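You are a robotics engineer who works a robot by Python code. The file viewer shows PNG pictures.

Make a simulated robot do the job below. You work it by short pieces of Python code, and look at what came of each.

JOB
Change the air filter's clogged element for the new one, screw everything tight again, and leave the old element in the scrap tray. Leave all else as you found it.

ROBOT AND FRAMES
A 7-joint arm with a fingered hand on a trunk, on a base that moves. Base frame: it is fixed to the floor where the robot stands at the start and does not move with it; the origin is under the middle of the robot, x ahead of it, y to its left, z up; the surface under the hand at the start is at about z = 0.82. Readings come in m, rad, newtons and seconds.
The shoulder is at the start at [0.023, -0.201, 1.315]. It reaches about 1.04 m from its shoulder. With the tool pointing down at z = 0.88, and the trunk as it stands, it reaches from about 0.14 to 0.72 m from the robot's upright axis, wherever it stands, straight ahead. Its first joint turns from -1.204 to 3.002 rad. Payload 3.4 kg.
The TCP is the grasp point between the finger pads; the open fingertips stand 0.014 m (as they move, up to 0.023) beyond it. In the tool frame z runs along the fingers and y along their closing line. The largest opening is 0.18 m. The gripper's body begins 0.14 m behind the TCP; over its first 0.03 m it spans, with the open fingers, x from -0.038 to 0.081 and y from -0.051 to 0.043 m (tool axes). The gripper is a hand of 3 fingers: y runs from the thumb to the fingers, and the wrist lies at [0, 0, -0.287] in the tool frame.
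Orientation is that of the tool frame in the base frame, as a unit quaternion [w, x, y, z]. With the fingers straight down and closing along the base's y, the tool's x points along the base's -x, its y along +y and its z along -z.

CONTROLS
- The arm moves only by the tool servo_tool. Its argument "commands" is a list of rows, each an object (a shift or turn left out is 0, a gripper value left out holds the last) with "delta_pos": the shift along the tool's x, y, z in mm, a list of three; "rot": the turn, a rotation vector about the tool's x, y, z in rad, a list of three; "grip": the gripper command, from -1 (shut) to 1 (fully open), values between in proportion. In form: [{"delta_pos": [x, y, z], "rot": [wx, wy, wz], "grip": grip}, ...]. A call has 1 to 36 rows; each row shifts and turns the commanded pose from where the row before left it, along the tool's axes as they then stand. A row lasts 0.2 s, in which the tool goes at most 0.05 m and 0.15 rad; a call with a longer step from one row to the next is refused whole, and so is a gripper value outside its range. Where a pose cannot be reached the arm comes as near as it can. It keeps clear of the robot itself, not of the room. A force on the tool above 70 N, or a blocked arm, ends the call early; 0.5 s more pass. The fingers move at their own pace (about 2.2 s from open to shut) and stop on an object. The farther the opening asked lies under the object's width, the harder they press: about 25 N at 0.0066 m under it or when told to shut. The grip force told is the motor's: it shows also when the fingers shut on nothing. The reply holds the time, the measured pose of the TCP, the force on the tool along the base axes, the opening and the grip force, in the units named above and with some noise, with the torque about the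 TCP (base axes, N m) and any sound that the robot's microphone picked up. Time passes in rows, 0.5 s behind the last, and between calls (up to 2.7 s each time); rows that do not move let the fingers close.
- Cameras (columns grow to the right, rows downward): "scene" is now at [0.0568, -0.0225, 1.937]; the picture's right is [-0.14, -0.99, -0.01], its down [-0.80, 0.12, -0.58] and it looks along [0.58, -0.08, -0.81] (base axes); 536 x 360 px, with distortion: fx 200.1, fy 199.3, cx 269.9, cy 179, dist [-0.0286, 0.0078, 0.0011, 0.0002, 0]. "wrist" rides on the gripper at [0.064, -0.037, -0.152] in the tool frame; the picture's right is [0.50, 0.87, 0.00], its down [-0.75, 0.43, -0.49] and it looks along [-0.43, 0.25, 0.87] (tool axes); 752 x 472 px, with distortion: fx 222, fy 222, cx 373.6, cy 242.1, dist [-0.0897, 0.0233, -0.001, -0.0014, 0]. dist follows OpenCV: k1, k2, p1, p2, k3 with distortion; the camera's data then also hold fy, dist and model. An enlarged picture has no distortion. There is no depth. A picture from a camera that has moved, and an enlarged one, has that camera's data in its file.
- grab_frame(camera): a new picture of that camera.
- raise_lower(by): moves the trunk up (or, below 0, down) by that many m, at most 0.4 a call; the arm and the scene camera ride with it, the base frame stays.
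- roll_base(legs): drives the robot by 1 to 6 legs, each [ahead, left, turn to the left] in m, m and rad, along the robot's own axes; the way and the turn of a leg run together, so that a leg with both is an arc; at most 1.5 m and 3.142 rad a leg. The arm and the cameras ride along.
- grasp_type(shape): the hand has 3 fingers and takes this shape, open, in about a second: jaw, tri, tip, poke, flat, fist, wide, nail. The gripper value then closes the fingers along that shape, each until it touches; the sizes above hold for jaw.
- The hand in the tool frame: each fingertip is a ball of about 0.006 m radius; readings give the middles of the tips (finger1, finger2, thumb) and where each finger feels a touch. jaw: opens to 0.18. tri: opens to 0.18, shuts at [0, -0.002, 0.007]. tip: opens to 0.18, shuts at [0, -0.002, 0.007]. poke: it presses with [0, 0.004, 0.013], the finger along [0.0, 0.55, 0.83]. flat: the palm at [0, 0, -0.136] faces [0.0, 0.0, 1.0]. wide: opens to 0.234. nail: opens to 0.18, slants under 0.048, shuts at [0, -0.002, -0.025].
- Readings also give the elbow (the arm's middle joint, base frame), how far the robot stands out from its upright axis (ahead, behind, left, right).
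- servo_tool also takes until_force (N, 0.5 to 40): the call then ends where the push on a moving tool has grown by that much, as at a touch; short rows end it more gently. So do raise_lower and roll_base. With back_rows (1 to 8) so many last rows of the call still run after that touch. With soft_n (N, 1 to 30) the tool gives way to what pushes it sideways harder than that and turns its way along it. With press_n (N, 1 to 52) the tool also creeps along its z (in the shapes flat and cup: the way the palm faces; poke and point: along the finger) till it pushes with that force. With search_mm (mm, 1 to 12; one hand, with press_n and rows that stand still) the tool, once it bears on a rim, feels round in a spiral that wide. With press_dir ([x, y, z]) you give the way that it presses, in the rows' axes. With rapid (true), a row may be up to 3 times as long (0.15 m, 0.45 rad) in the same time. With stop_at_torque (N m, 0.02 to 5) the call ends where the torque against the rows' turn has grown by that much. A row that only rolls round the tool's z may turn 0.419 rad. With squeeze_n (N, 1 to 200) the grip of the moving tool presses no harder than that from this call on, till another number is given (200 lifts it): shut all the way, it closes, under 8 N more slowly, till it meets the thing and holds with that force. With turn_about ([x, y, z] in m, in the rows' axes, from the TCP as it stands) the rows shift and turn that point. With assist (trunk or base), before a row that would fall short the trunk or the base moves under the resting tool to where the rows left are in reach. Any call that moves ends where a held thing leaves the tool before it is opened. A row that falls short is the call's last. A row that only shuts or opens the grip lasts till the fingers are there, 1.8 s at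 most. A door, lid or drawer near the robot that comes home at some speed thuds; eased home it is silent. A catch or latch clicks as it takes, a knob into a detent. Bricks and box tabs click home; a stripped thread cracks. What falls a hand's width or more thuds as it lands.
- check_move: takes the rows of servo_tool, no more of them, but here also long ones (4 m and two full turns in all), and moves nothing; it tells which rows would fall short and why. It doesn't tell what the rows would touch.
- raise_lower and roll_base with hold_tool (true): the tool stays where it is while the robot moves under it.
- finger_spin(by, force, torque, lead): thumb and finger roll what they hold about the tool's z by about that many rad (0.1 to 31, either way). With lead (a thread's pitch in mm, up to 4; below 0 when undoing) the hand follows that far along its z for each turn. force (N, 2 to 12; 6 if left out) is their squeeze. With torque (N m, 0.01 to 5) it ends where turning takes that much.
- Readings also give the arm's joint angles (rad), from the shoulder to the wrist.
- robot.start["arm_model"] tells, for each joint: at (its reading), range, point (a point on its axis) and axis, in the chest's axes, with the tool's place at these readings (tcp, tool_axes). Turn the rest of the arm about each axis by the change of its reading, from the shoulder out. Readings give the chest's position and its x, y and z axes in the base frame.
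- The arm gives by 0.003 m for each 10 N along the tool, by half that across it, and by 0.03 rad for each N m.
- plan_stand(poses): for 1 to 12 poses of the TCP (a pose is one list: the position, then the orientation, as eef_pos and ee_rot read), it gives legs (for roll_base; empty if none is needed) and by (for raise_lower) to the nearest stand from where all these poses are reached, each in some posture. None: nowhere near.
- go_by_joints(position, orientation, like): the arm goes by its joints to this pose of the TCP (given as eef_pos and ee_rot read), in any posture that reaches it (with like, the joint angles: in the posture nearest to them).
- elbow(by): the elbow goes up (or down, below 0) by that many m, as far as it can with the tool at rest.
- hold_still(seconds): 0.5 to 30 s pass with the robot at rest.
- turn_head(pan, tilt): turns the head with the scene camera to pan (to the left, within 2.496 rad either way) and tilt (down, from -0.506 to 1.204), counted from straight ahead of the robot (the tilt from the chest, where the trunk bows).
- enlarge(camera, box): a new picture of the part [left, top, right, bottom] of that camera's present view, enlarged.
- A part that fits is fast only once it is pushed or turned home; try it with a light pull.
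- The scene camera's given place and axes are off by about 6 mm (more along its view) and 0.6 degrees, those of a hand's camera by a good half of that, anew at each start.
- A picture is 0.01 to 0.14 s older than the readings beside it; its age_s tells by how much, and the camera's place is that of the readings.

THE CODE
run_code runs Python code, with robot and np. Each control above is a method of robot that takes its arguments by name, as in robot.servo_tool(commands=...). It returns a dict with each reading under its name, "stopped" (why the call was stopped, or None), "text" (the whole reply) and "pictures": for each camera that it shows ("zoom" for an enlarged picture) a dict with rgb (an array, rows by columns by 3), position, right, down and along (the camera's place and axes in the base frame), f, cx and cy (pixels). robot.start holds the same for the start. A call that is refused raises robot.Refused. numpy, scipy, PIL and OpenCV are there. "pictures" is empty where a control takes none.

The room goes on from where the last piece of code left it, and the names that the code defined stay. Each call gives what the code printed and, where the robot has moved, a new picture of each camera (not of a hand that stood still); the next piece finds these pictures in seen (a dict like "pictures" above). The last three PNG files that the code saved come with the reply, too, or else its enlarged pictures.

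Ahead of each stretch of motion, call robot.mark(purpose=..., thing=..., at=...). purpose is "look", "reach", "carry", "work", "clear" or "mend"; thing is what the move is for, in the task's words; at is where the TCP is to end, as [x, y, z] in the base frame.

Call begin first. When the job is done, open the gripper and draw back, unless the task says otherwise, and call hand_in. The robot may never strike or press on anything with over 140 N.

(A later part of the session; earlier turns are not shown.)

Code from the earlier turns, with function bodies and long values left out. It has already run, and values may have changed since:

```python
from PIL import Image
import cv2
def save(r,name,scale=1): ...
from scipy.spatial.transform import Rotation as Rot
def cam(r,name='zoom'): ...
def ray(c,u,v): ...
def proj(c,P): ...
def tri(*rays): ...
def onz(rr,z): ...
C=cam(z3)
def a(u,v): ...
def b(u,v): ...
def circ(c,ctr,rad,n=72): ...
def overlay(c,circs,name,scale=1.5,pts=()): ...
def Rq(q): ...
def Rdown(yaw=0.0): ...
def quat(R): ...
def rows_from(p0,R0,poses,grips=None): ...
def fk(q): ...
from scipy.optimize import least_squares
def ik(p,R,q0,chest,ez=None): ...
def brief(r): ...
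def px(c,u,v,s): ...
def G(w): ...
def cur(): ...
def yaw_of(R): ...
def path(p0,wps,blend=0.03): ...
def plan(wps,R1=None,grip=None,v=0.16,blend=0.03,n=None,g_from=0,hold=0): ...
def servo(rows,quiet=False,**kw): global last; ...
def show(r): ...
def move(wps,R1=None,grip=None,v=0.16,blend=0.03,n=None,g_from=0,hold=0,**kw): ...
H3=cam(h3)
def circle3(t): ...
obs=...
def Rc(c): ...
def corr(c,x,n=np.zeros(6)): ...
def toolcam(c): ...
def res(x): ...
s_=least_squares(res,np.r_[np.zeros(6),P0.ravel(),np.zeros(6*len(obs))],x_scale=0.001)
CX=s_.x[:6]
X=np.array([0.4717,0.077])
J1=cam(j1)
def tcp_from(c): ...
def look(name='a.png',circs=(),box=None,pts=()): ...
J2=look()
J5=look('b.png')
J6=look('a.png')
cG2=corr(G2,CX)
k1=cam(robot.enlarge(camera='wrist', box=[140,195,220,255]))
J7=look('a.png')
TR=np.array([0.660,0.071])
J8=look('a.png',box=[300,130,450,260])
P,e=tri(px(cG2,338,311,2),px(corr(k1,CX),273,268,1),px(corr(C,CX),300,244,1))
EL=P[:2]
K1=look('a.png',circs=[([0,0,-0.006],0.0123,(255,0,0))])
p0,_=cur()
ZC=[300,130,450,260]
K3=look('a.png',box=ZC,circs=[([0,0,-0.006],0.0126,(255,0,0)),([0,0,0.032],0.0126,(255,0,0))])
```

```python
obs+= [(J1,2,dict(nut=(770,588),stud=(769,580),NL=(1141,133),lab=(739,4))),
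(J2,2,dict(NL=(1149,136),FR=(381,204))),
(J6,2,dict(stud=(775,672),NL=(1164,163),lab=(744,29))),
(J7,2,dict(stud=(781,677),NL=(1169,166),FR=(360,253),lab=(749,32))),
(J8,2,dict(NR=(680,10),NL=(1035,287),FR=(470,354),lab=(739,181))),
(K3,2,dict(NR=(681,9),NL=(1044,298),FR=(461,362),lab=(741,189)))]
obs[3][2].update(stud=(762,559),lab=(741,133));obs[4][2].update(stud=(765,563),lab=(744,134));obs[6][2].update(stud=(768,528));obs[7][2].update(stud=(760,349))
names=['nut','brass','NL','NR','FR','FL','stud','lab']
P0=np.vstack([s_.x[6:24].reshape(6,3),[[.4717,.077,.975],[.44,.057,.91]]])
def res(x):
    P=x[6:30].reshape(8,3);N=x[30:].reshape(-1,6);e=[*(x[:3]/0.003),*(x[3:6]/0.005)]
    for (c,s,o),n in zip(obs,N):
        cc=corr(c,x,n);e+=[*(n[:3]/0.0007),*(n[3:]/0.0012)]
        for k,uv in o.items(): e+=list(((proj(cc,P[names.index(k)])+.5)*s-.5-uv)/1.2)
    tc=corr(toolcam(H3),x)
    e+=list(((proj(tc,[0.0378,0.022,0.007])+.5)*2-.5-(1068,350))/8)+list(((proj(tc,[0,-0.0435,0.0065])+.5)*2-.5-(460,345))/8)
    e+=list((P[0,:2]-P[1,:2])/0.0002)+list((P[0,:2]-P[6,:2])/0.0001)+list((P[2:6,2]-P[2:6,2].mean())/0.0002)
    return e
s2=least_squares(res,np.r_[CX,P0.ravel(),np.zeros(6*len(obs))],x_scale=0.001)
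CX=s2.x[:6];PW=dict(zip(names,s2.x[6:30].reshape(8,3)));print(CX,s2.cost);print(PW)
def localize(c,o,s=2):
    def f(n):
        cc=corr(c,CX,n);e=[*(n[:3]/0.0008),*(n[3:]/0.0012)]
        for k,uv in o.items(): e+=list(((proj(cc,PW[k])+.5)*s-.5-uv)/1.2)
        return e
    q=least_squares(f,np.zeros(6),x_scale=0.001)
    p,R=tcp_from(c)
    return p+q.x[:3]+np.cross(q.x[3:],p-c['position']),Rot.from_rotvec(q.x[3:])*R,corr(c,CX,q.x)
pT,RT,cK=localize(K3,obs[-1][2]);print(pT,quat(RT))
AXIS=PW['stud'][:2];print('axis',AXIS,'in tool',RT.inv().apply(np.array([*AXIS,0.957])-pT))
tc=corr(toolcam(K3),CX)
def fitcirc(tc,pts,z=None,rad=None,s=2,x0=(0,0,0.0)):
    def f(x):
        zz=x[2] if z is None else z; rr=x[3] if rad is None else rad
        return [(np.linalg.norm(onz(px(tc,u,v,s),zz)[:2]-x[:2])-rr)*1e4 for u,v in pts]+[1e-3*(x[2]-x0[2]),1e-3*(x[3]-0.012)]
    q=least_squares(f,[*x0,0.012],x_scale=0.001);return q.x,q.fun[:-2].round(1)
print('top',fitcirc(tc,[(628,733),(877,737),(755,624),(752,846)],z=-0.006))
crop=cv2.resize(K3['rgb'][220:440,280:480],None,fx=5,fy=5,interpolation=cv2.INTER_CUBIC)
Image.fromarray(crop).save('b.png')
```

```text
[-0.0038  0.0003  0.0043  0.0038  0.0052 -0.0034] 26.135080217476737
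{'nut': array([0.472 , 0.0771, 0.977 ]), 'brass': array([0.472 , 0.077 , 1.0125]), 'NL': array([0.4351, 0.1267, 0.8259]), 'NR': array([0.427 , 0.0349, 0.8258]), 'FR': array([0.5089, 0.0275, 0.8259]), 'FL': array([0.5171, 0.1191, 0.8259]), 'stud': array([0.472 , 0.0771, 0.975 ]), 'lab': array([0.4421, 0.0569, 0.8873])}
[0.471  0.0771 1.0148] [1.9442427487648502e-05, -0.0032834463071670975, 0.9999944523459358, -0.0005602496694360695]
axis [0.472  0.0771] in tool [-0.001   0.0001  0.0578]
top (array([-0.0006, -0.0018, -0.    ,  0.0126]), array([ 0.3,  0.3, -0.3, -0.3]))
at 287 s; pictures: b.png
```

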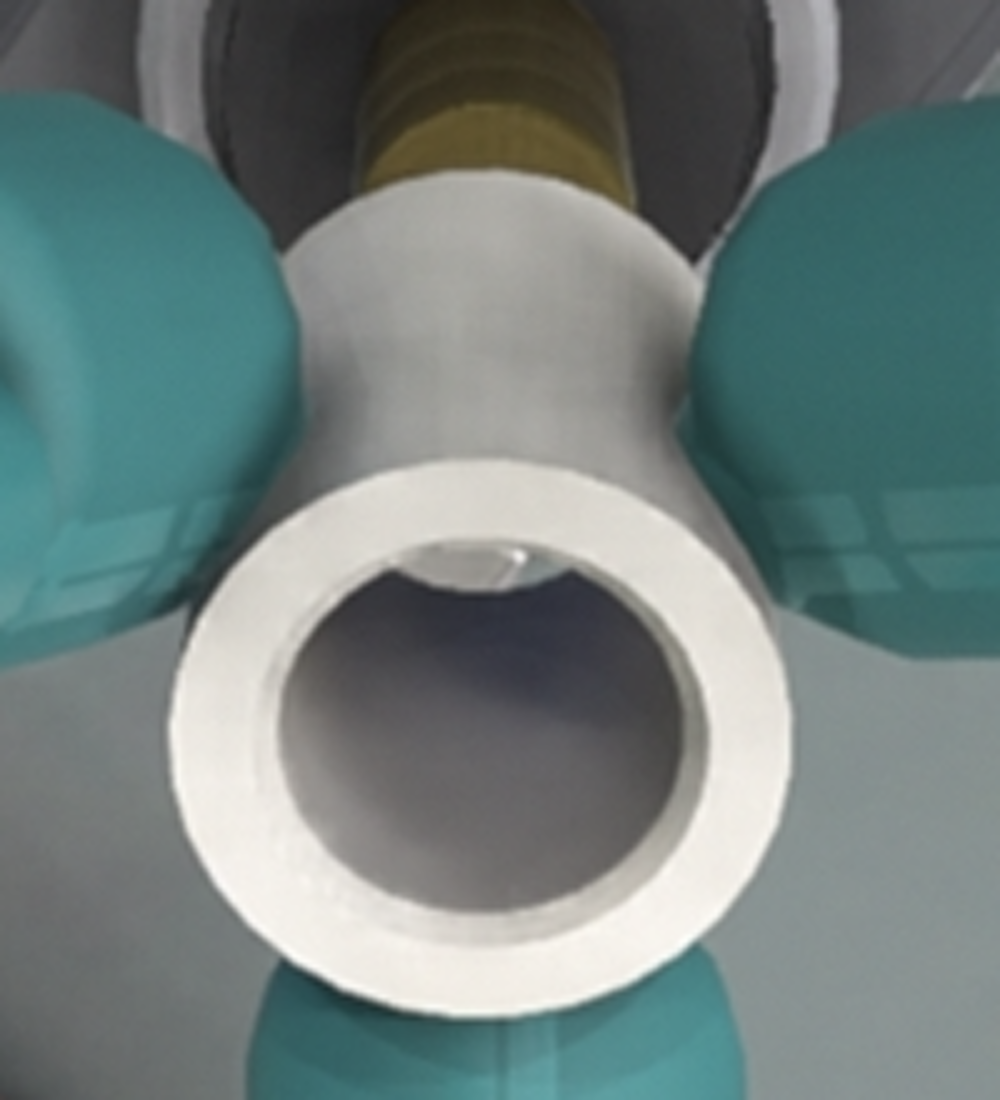

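```python
t1=corr(toolcam(K1),CX)
xt,e=fitcirc(t1,[(631,595),(928,599),(779,464),(779,731)],rad=0.0125,x0=(0,0,-0.006));print('K1 top',xt,e)
for zb in (0.029,0.031,0.033):
    print(zb,fitcirc(t1,[(777,331),(700,355),(855,357),(662,400),(890,402)],z=zb,rad=0.0125))
pts=[(2*(280+(u+.5)/5)-.5,2*(220+(v+.5)/5)-.5) for u,v in [(285,255),(370,192),(490,168),(600,192),(695,268)]]
print('K3 top',fitcirc(tc,[(628,733),(877,737),(755,624),(752,846)],rad=0.0125,x0=(0,0,-0.006)))
for zb in (0.029,0.031,0.033): print(zb,fitcirc(tc,pts,z=zb,rad=0.0125))
```

```text
K1 top [ 0.002  -0.0008 -0.0073  0.012 ] [ 0.  0. -0. -0.]
0.029 (array([ 0.0016, -0.0001,  0.    ,  0.012 ]), array([-0.6,  0.1,  0.2,  0.4,  0.4]))
0.031 (array([0.0011, 0.0002, 0.    , 0.012 ]), array([-1. ,  0.1,  0.1,  1.1,  1. ]))
0.033 (array([0.0006, 0.0006, 0.    , 0.012 ]), array([-1.5,  0. ,  0.1,  1.8,  1.7]))
K3 top (array([-0.0001, -0.0022, -0.0074,  0.012 ]), array([ 0.3,  0.3, -0.3, -0.3]))
0.029 (array([-0.    , -0.0016,  0.    ,  0.012 ]), array([ 0.2,  0.1, -0.5,  0.1,  0.2]))
0.031 (array([-0.0006, -0.0013,  0.    ,  0.012 ]), array([ 0.5,  0.1, -0.7,  0. ,  0.6]))
0.033 (array([-0.0011, -0.0009,  0.    ,  0.012 ]), array([ 0.9, -0. , -1. , -0.1,  0.9]))
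at 287 s; pictures: none, as the robot has not moved
```

```python
rows=[{'delta_pos':[-0.3,0.6,4]}]*3+[{'delta_pos':[0,0,4]}]*3+[{'delta_pos':[0,0,2.5]}]*15
r=servo(rows,until_force=3.0)
K4=look('a.png')
```

```text
time: 291.1
eef_pos: [0.4708, 0.0787, 0.9709]
ee_rot: [0.0, -0.002, 1.0, 0.001]
ft_force: [-1.3, -1.9, 0.0]
moment: [-0.03, 0.03, -0.02]
finger_gap: 0.0237
finger_force: 9.8
fingertips: [[0.013, 0.0071, 0.0073], [-0.0151, 0.0075, 0.0067], [-0.0004, -0.0169, 0.0064]]
touch: [[0.0099, 0.0052, 0.0067], [-0.012, 0.0057, 0.007], [0.001, -0.014, 0.0061]]
joint angles: [1.004, 0.754, -1.337, 2.176, 1.136, -1.662, -0.222]
joints allow a turn about the tool's z of: [3.316, -2.793]
stopped in row 17: the force on the tool changed by as much as was asked; the commanded pose now lies on the row's line, as far along as the tool got
--
tcp by cam [0.4709 0.0781 0.9687]
at 291 s; pictures: scene, wrist, a.png
```

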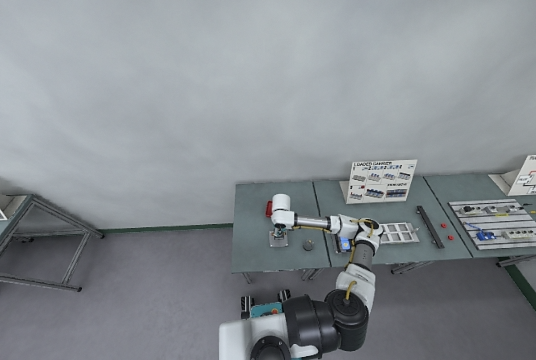

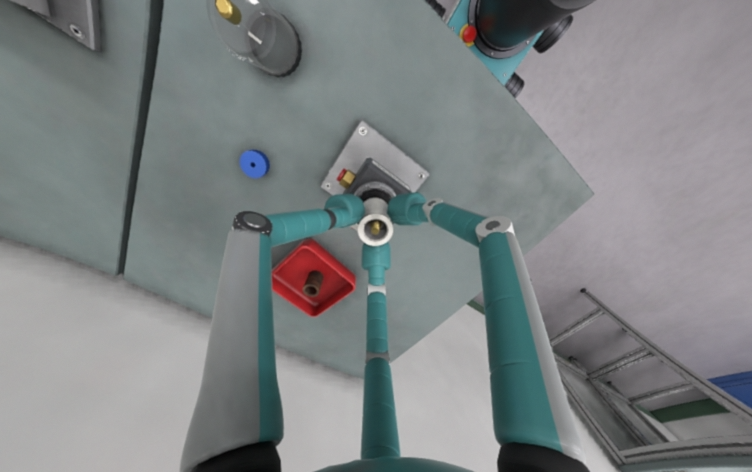

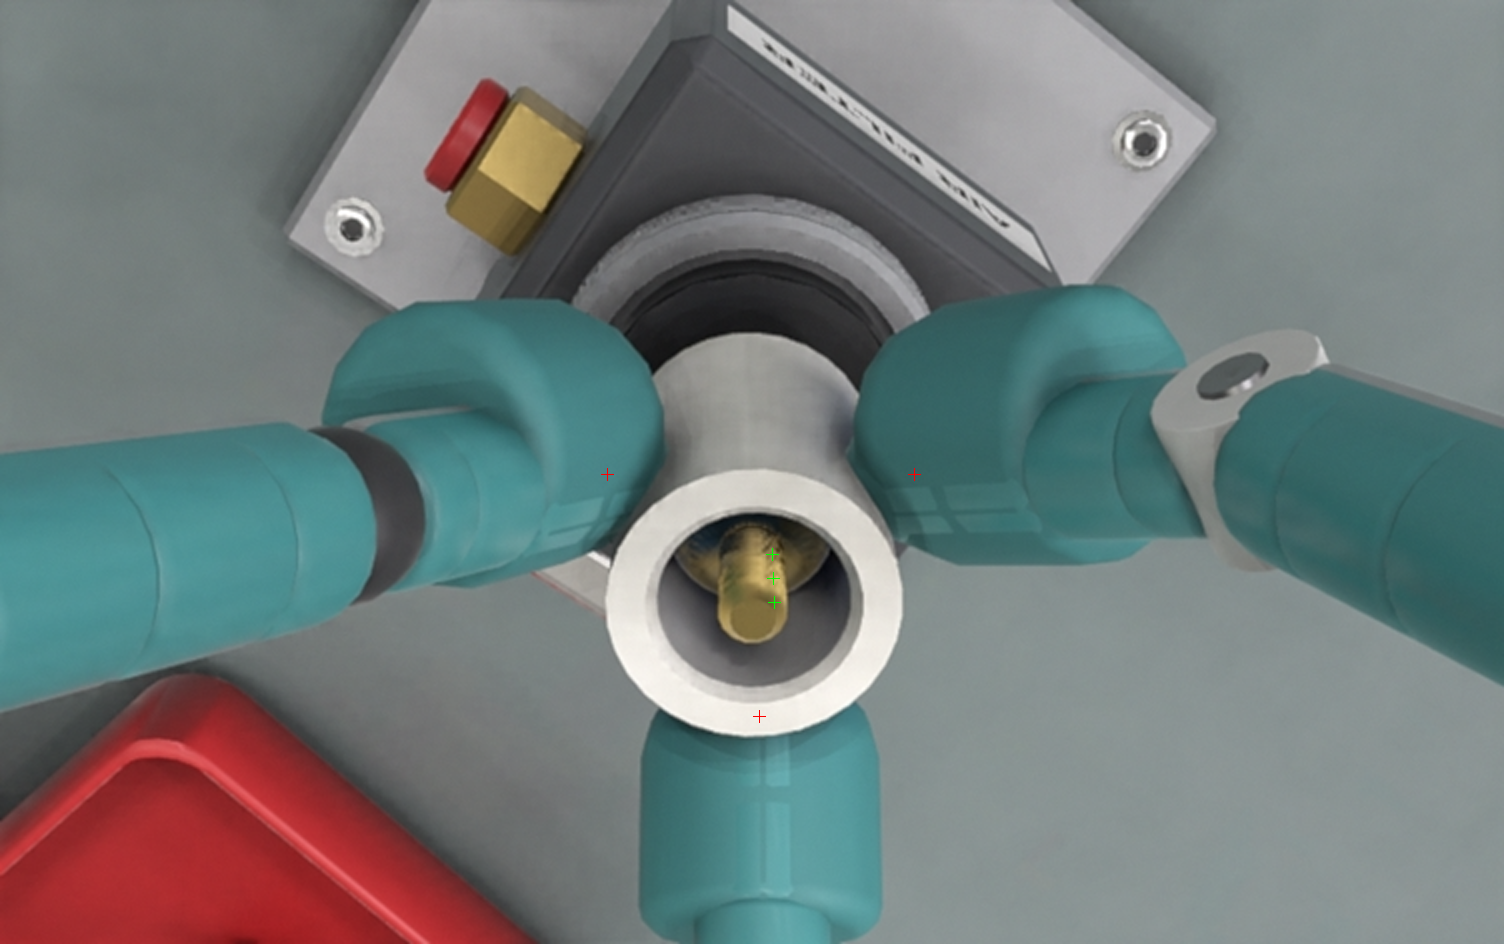

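```python
rows=[{'delta_pos':[0.4,-0.6,0.5]}]+[{'delta_pos':[0,0,1.5]}]*9
r=servo(rows,until_force=6.0)
K5=look('a.png')
```

```text
time: 293.6
eef_pos: [0.4719, 0.0774, 0.9634]
ee_rot: [0.001, -0.002, 1.0, 0.001]
ft_force: [-1.1, -0.8, 1.2]
moment: [0.03, 0.02, -0.02]
finger_gap: 0.0239
finger_force: 10.0
fingertips: [[0.013, 0.0071, 0.0073], [-0.0151, 0.0075, 0.0067], [-0.0004, -0.0169, 0.0064]]
touch: [[0.011, 0.0046, 0.0064], [-0.0118, 0.0051, 0.0064], [0.0002, -0.0136, 0.0063]]
joint angles: [0.993, 0.754, -1.344, 2.169, 1.121, -1.651, -0.227]
joints allow a turn about the tool's z of: [3.316, -2.793]
stopped in row 10: the force on the tool changed by as much as was asked; the commanded pose now lies on the row's line, as far along as the tool got
--
tcp by cam [0.4709 0.0784 0.9628]
at 294 s; pictures: scene, wrist, a.png
```

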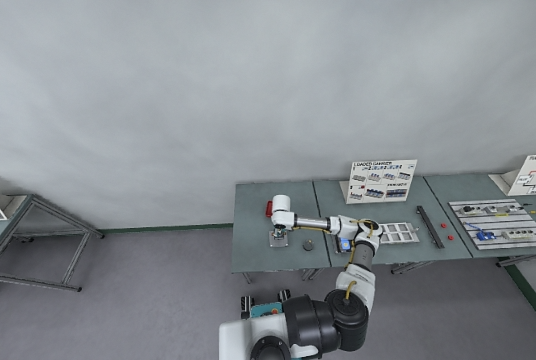

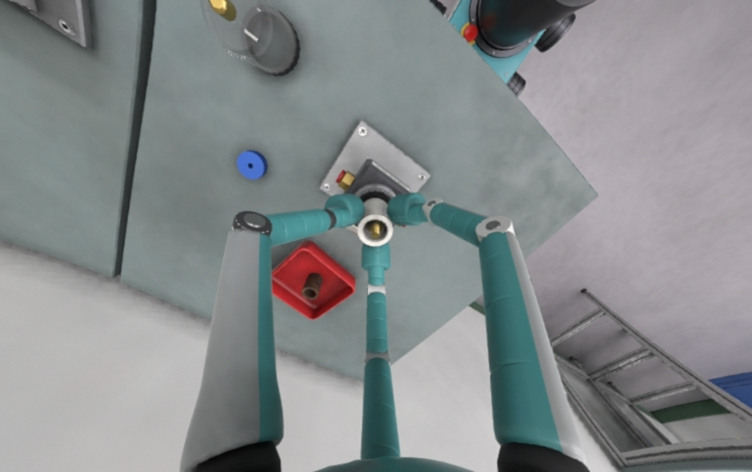

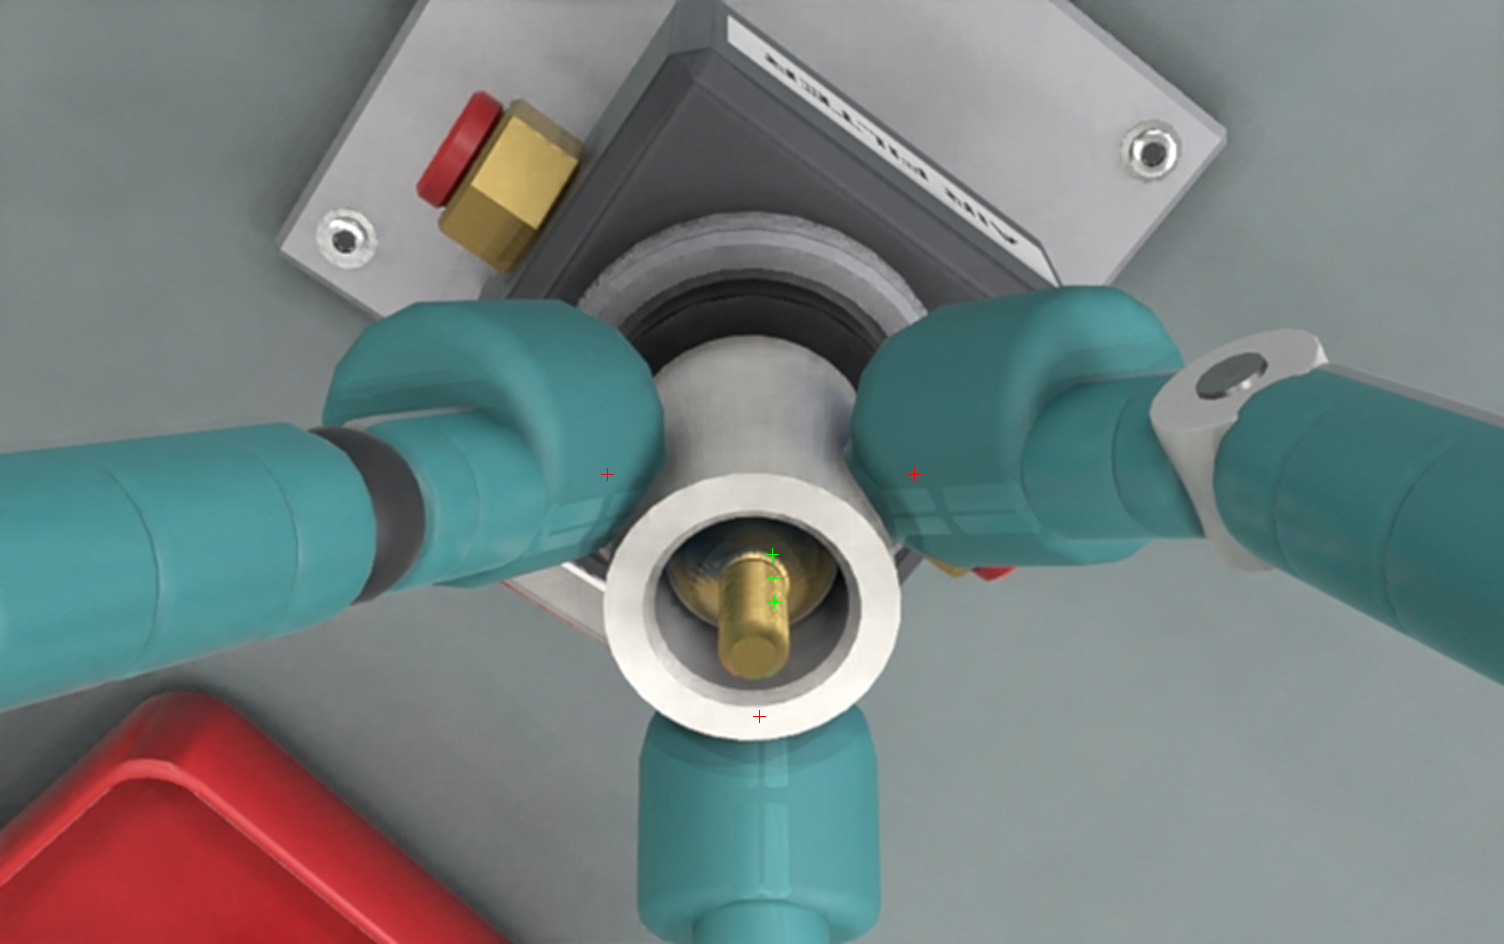

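```python
PN=onz(px(corr(J5,CX),784,583,2),0.832);print(PN)
robot.mark(purpose='clear',thing='new filter element',at=[*X,1.02])
r=servo([{'grip':G(0.042)}],quiet=True)
K6=look('b.png')
NUT=PN[:2]
robot.mark(purpose='reach',thing='blue retaining nut',at=[*NUT,0.835])
p0,_=cur()
r=move([[p0[0],p0[1],1.025],[0.52,-0.05,1.0],[*NUT,0.92],[*NUT,0.836]],Rdown(0),grip=G(0.05),g_from=0.4,v=0.16,blend=0.025)
L1=look('a.png')
```

```text
[ 0.5312 -0.0689  0.832 ]
tcp by cam [0.4706 0.0789 0.9622]
time: 298.8
eef_pos: [0.5319, -0.0707, 0.8359]
ee_rot: [0.0, -0.002, 1.0, 0.001]
ft_force: [-0.2, -0.6, 0.5]
moment: [0.0, 0.01, 0.02]
finger_gap: 0.0484
finger_force: 0.0
fingertips: [[0.0272, 0.0148, 0.008], [-0.0273, 0.015, 0.0064], [0.0002, -0.031, 0.0088]]
joint angles: [0.846, 0.881, -1.347, 1.787, 1.045, -1.333, -0.658]
joints allow a turn about the tool's z of: [5.061, -2.443]
--
tcp by cam [ 0.5316 -0.0697  0.8344]
at 299 s; pictures: scene, wrist, b.png, a.png
```

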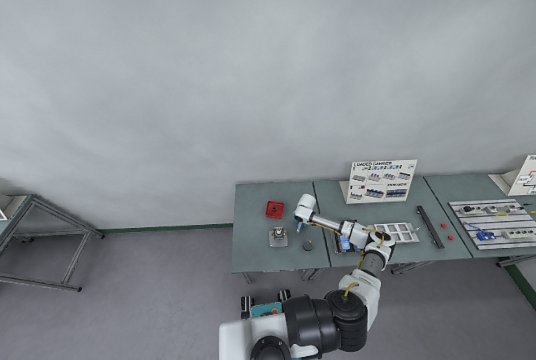

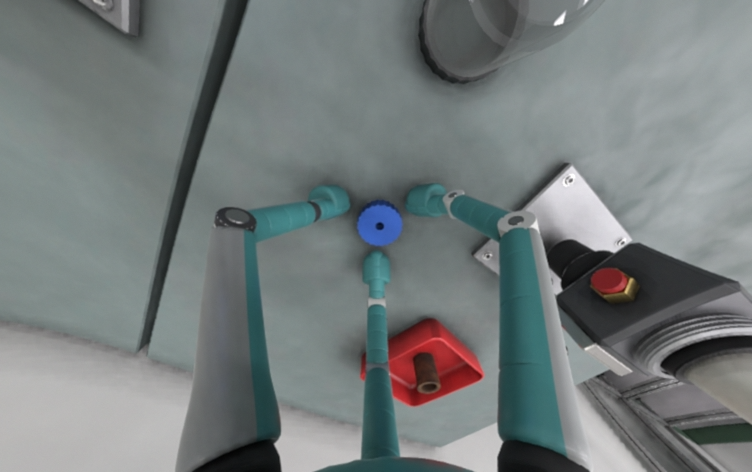

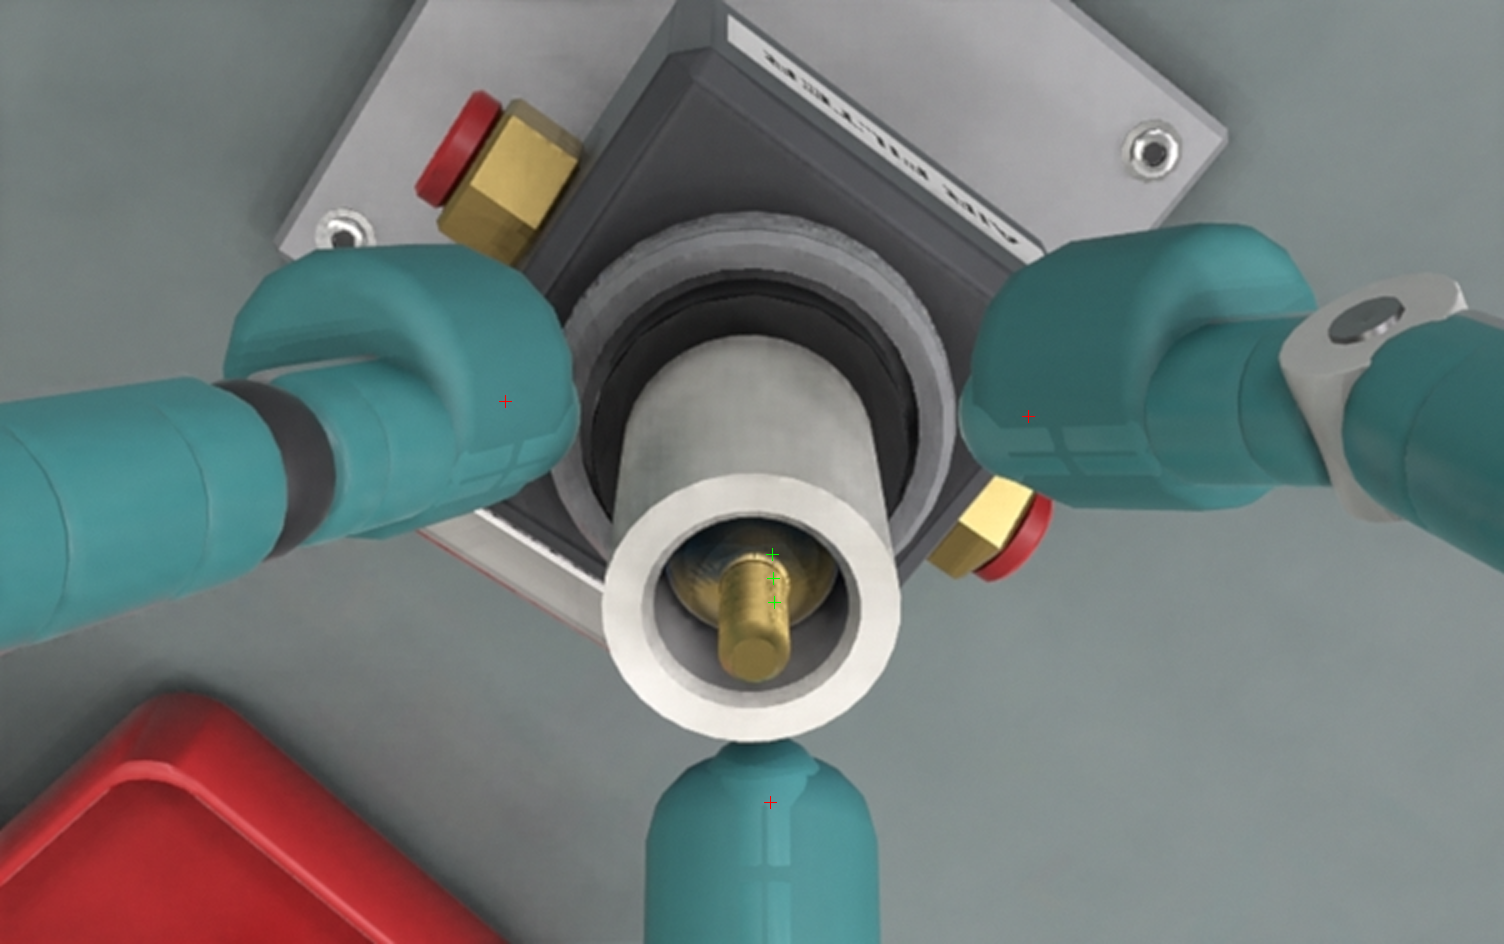

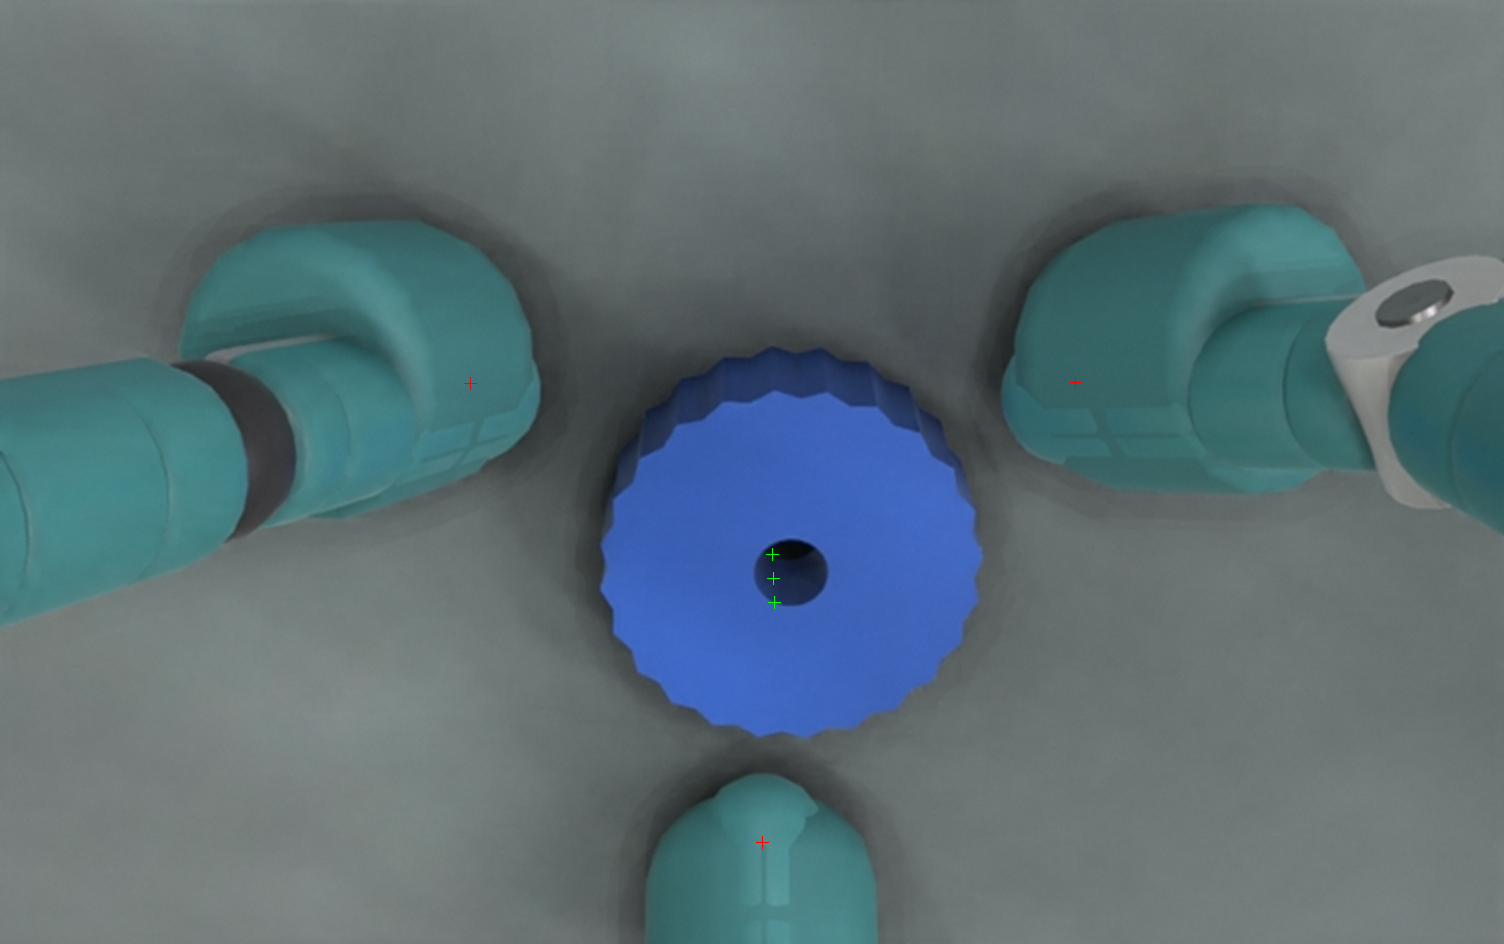

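```python
t1=corr(toolcam(L1),CX);d=onz(px(t1,791,572,2),0.0025);print(d)
r=servo([{'delta_pos':[d[0]*1000,d[1]*1000,0.6]},{},{'grip':-1},{},{}],squeeze_n=10)
L2=look('a.png')
```

```text
[0.0011 0.0012 0.0025]
time: 300.8
eef_pos: [0.5299, -0.07, 0.8349]
ee_rot: [0.0, -0.002, 1.0, 0.001]
ft_force: [0.1, 0.9, -0.4]
mean force: [-0.21, -0.17, -0.17]
moment: [0.03, 0.03, -0.02]
finger_gap: 0.0302
finger_force: 10.1
fingertips: [[0.0179, 0.011, 0.0076], [-0.0198, 0.012, 0.0071], [0.0005, -0.0184, 0.0055]]
touch: [[0.0139, 0.0088, 0.0066], [-0.0171, 0.0108, 0.0073], [0.0001, -0.0146, 0.0076]]
joint angles: [0.845, 0.883, -1.347, 1.791, 1.042, -1.332, -0.654]
joints allow a turn about the tool's z of: [5.061, -2.443]
--
tcp by cam [ 0.5296 -0.0701  0.834 ]
at 301 s; pictures: scene, wrist, a.png
```

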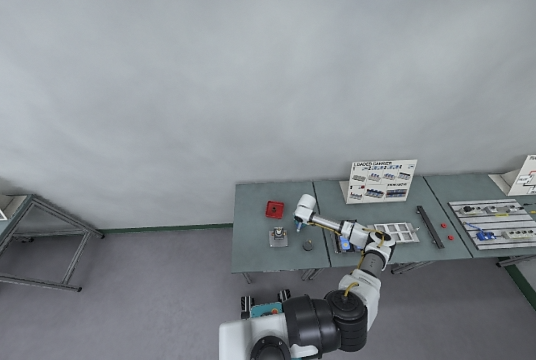

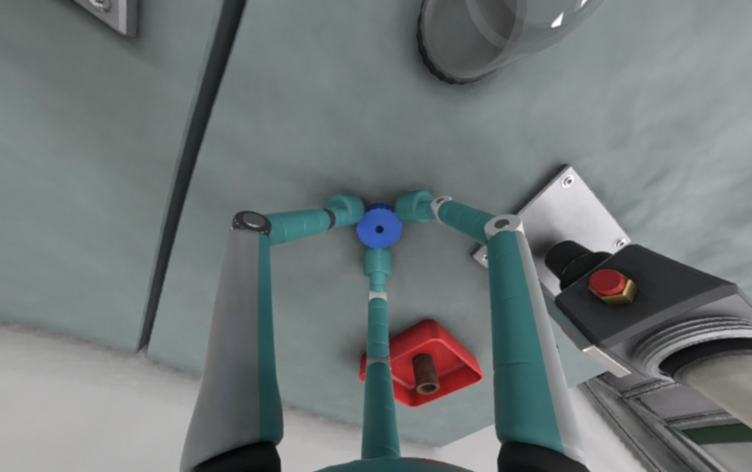

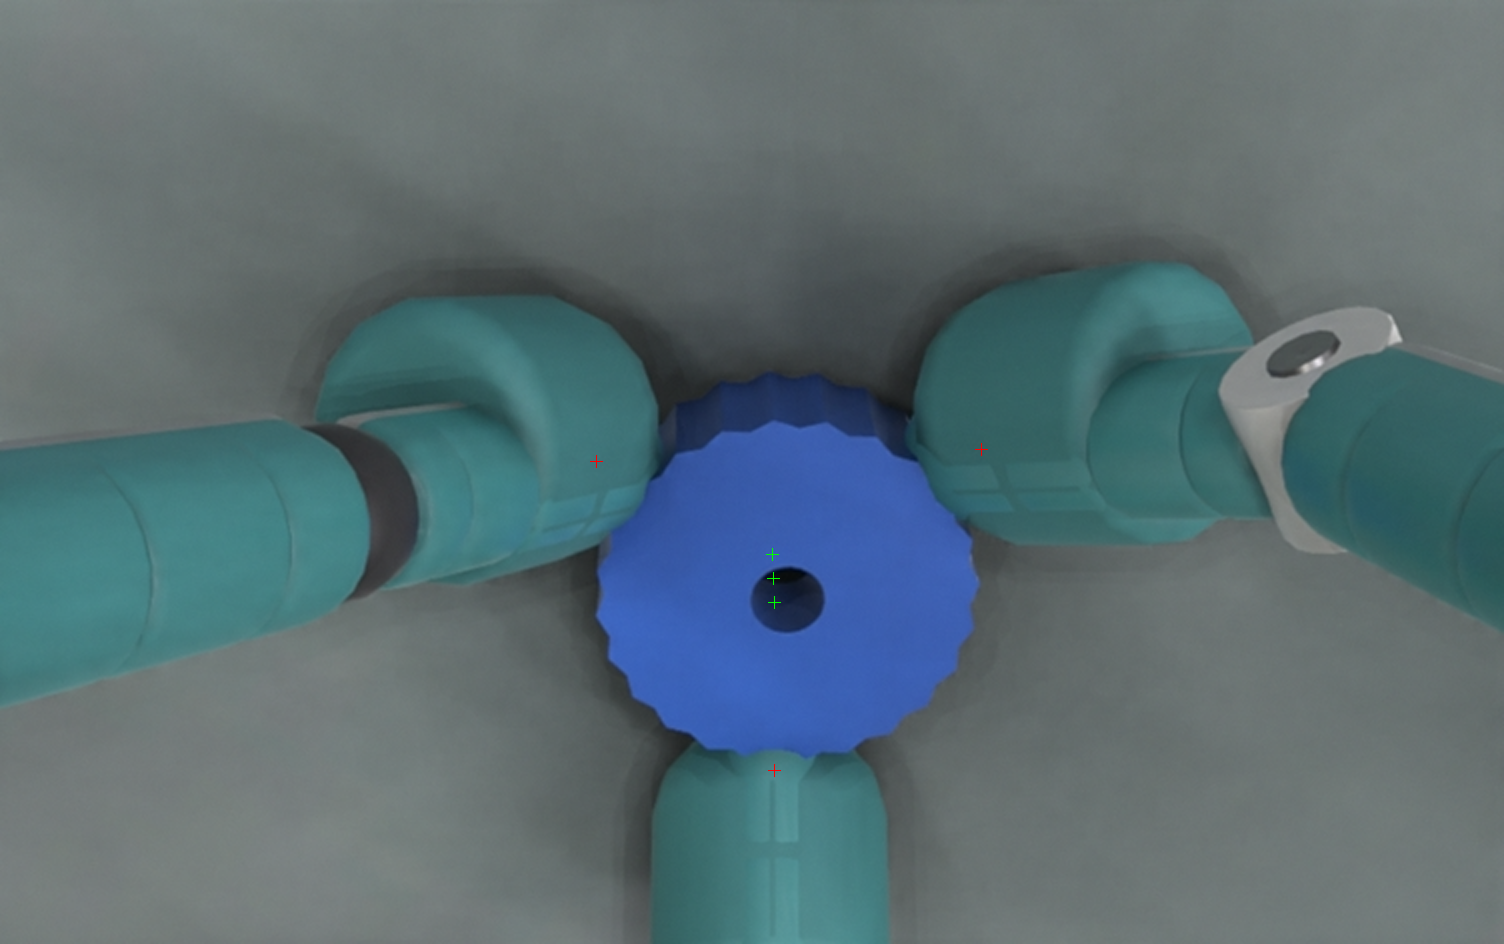

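```python
X=AXIS.copy()
robot.mark(purpose='carry',thing='retaining nut onto the stud',at=[*X,0.986])
p0,_=cur()
tgt=X+np.array([-0.001,-0.002])
r=move([[p0[0],p0[1],0.94],[0.505,-0.01,1.025],[*tgt,1.025],[*tgt,0.996]],Rdown(0),v=0.16,blend=0.035)
L3=look('a.png',box=ZC)
L3b=cam(robot.enlarge(camera='wrist', box=[345,198,415,256]))
Image.fromarray(L3b['rgb']).resize((1504,944),Image.BICUBIC).save('b.png')
```

```text
time: 304.2
eef_pos: [0.4724, 0.076, 0.996]
ee_rot: [0.003, 0.002, 1.0, 0.0]
ft_force: [0.8, -0.4, -0.2]
moment: [0.0, -0.02, -0.02]
finger_gap: 0.0297
finger_force: 10.1
fingertips: [[0.018, 0.01, 0.0072], [-0.0198, 0.012, 0.0071], [0.0, -0.0193, 0.0061]]
touch: [[0.0139, 0.0097, 0.0071], [-0.0167, 0.0098, 0.007], [-0.0004, -0.0146, 0.0072]]
joint angles: [1.025, 0.761, -1.29, 2.206, 1.185, -1.709, -0.206]
joints allow a turn about the tool's z of: [3.316, -2.793]
--
tcp by cam [0.4719 0.0743 0.9935]
at 304 s; pictures: scene, wrist, a.png, b.png
```

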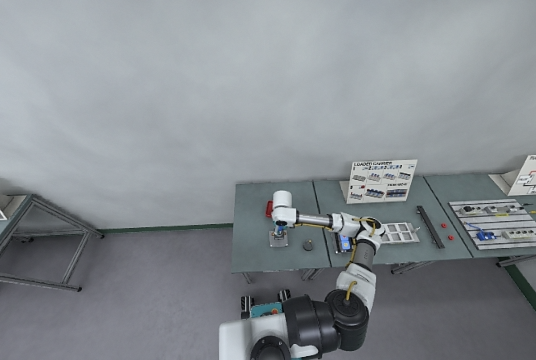

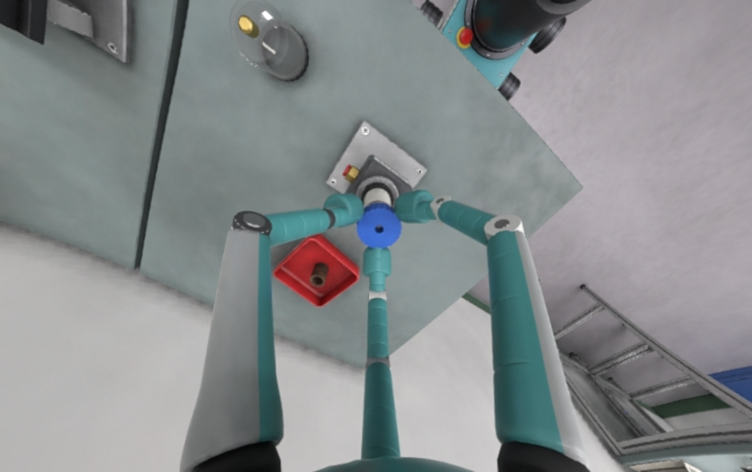

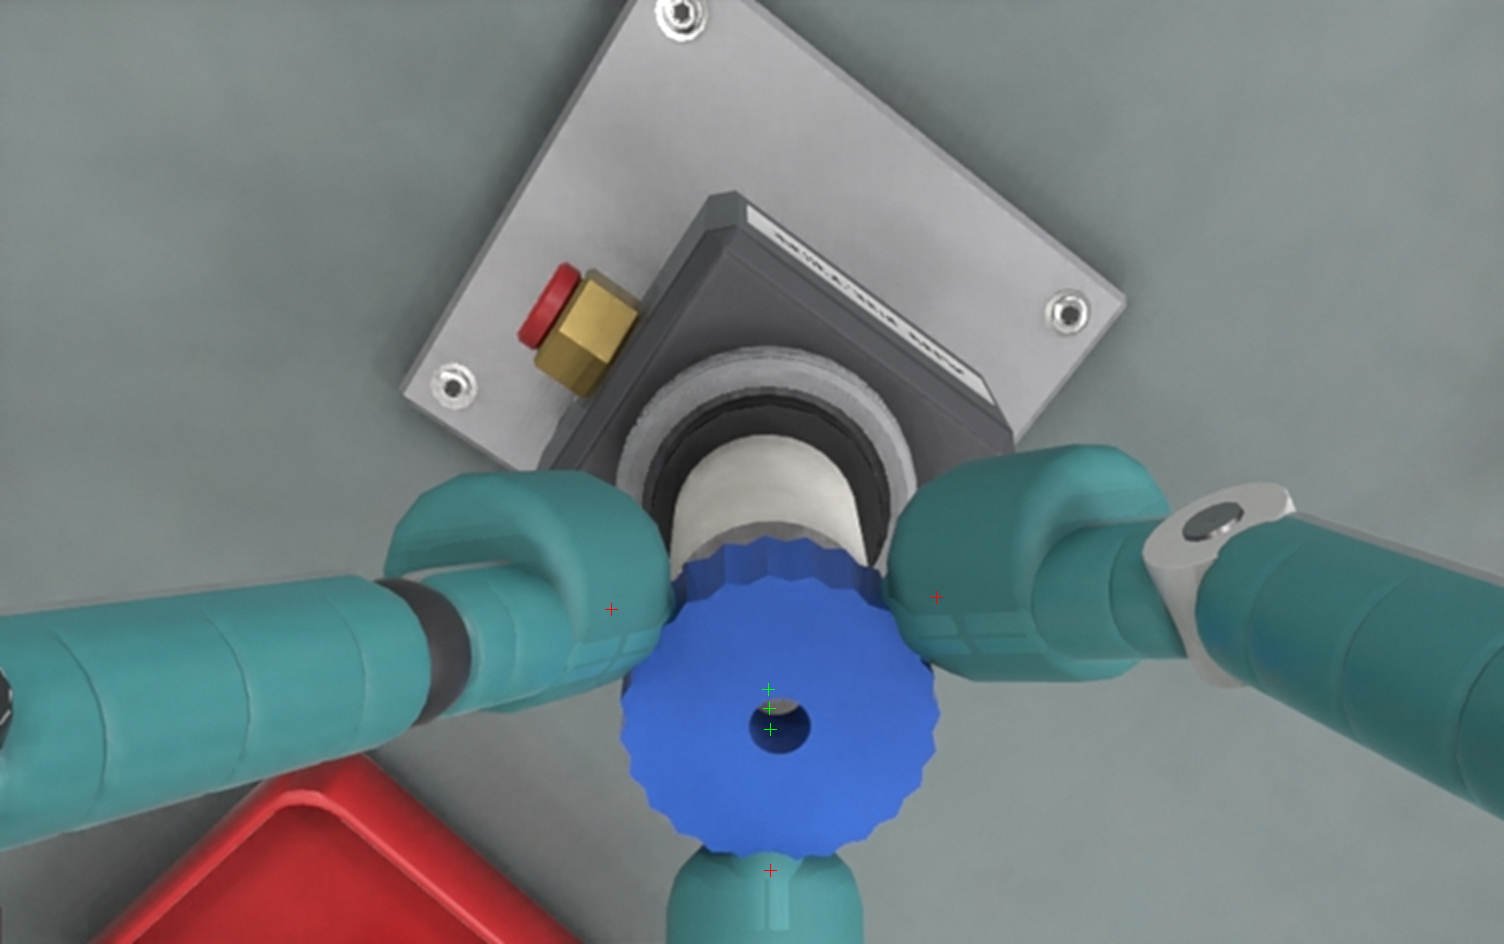

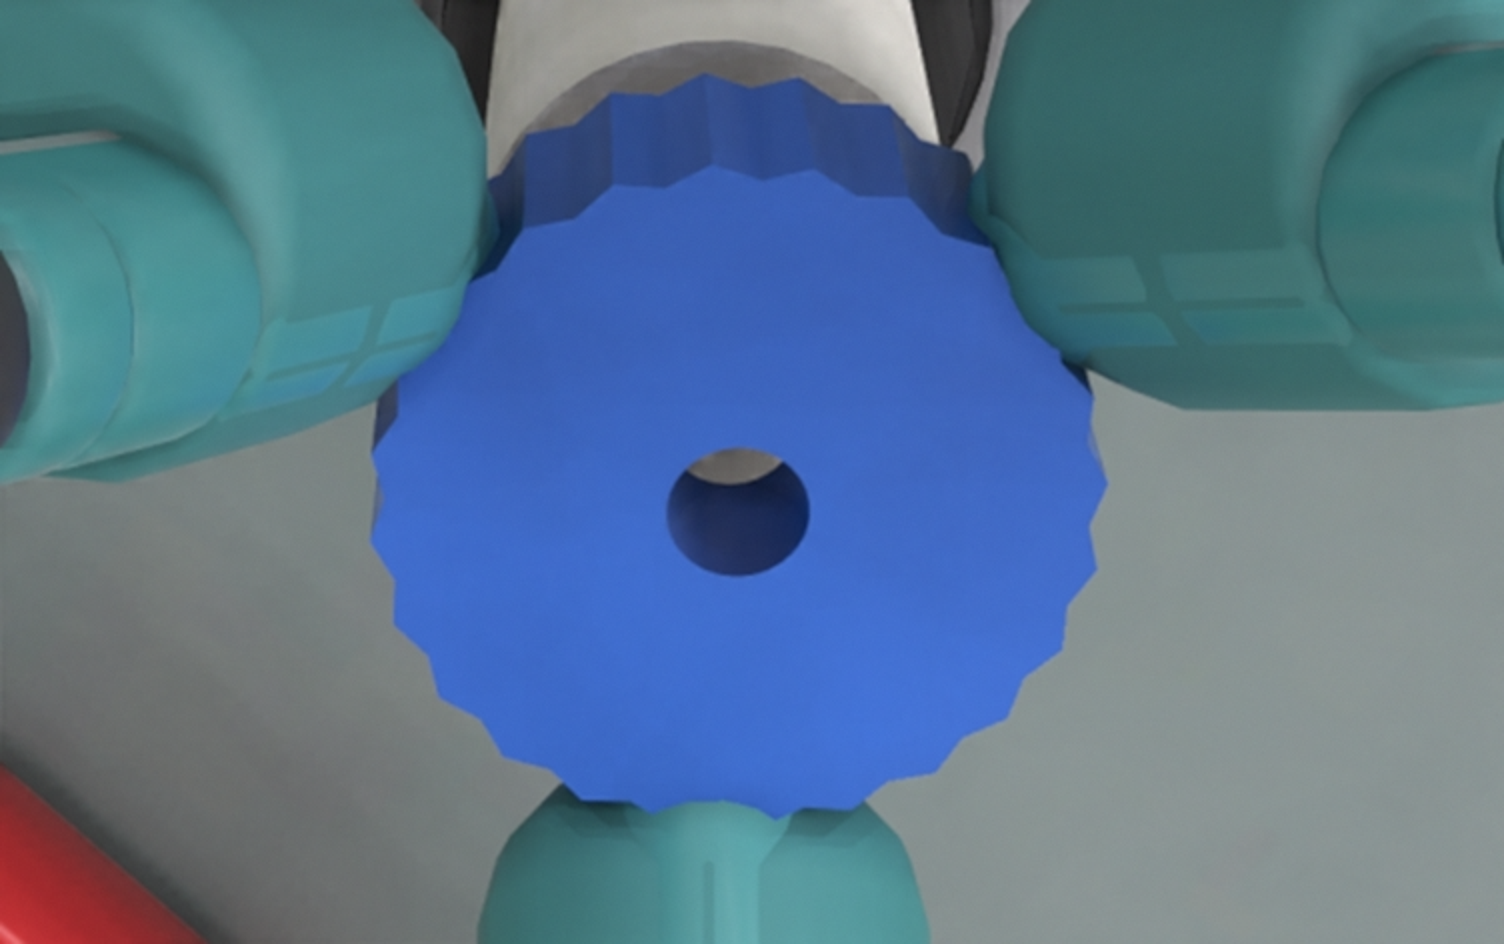

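```python
tips={0:(713,165),1:(814,170),2:(908,197),5:(1092,395),6:(1108,483),7:(1097,569),8:(1062,651),9:(1008,718),10:(936,772),14:(582,799),15:(503,756),16:(440,696),17:(394,623),18:(371,540),19:(374,455),22:(524,228),23:(613,184)}
bot={23:(611,93),0:(706,73),1:(802,78),2:(890,105),22:(527,135)}
def fitnut(c,tips,bot,ctr,s=2,rad=0.017,ph0=-0.55):
    t=corr(toolcam(c),CX)
    def f(x):
        R=Rot.from_rotvec([x[3],x[4],0]);e=[]
        for dct,h in ((tips,0),(bot,x[6])):
            for i,uv in dct.items():
                a_=x[5]+i*2*np.pi/24
                e+=list((proj(t,x[:3]+R.apply([rad*np.cos(a_),rad*np.sin(a_),h]))+.5)*s-.5-uv)
        e+=list((proj(t,x[:3])+.5)*s-.5-ctr)
        return e
    q=least_squares(f,[0,0,0,0,0,ph0,0.012],x_scale=[.001]*3+[.01]*3+[.001]);return q.x,np.abs(q.fun).max()
xn,e=fitnut(L3b,tips,bot,(738,511));print(xn,e,np.degrees(xn[3:5]))
pT,RT,cK=localize(L3,dict(NR=(681,12),NL=(1070,314),FR=(452,387),lab=(748,205)));print(pT,quat(RT))
st=RT.inv().apply(PW['stud']-pT);print('stud in tool',st)
nb=xn[:3]+Rot.from_rotvec([xn[3],xn[4],0]).apply([0,0,xn[6]]);print('nut bottom',nb)
print('world z in tool',RT.inv().apply([0,0,-1]))
# the same fit on the nut when it sat on its stud
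t1={0:(741,406),1:(791,404),6:(962,563),12:(800,754),13:(750,754),18:(576,574)}
Image.fromarray(cv2.resize(J1['rgb'][170:390,270:500],None,fx=5,fy=5,interpolation=cv2.INTER_CUBIC)).save('b.png')
```

```text
[-0.0005  0.0016  0.0003  0.0114  0.0006 -0.606   0.0116] 2.1088497205075782 [0.6531 0.0343]
[0.4718 0.076  0.9937] [0.0012776706923117041, 0.0015138995640463463, 0.9999980377532806, -1.2461957941809387e-05]
stud in tool [-0.0002  0.0011  0.0188]
nut bottom [-0.0005  0.0015  0.012 ]
world z in tool [0.0026 0.     1.    ]
at 304 s; pictures: b.png
```

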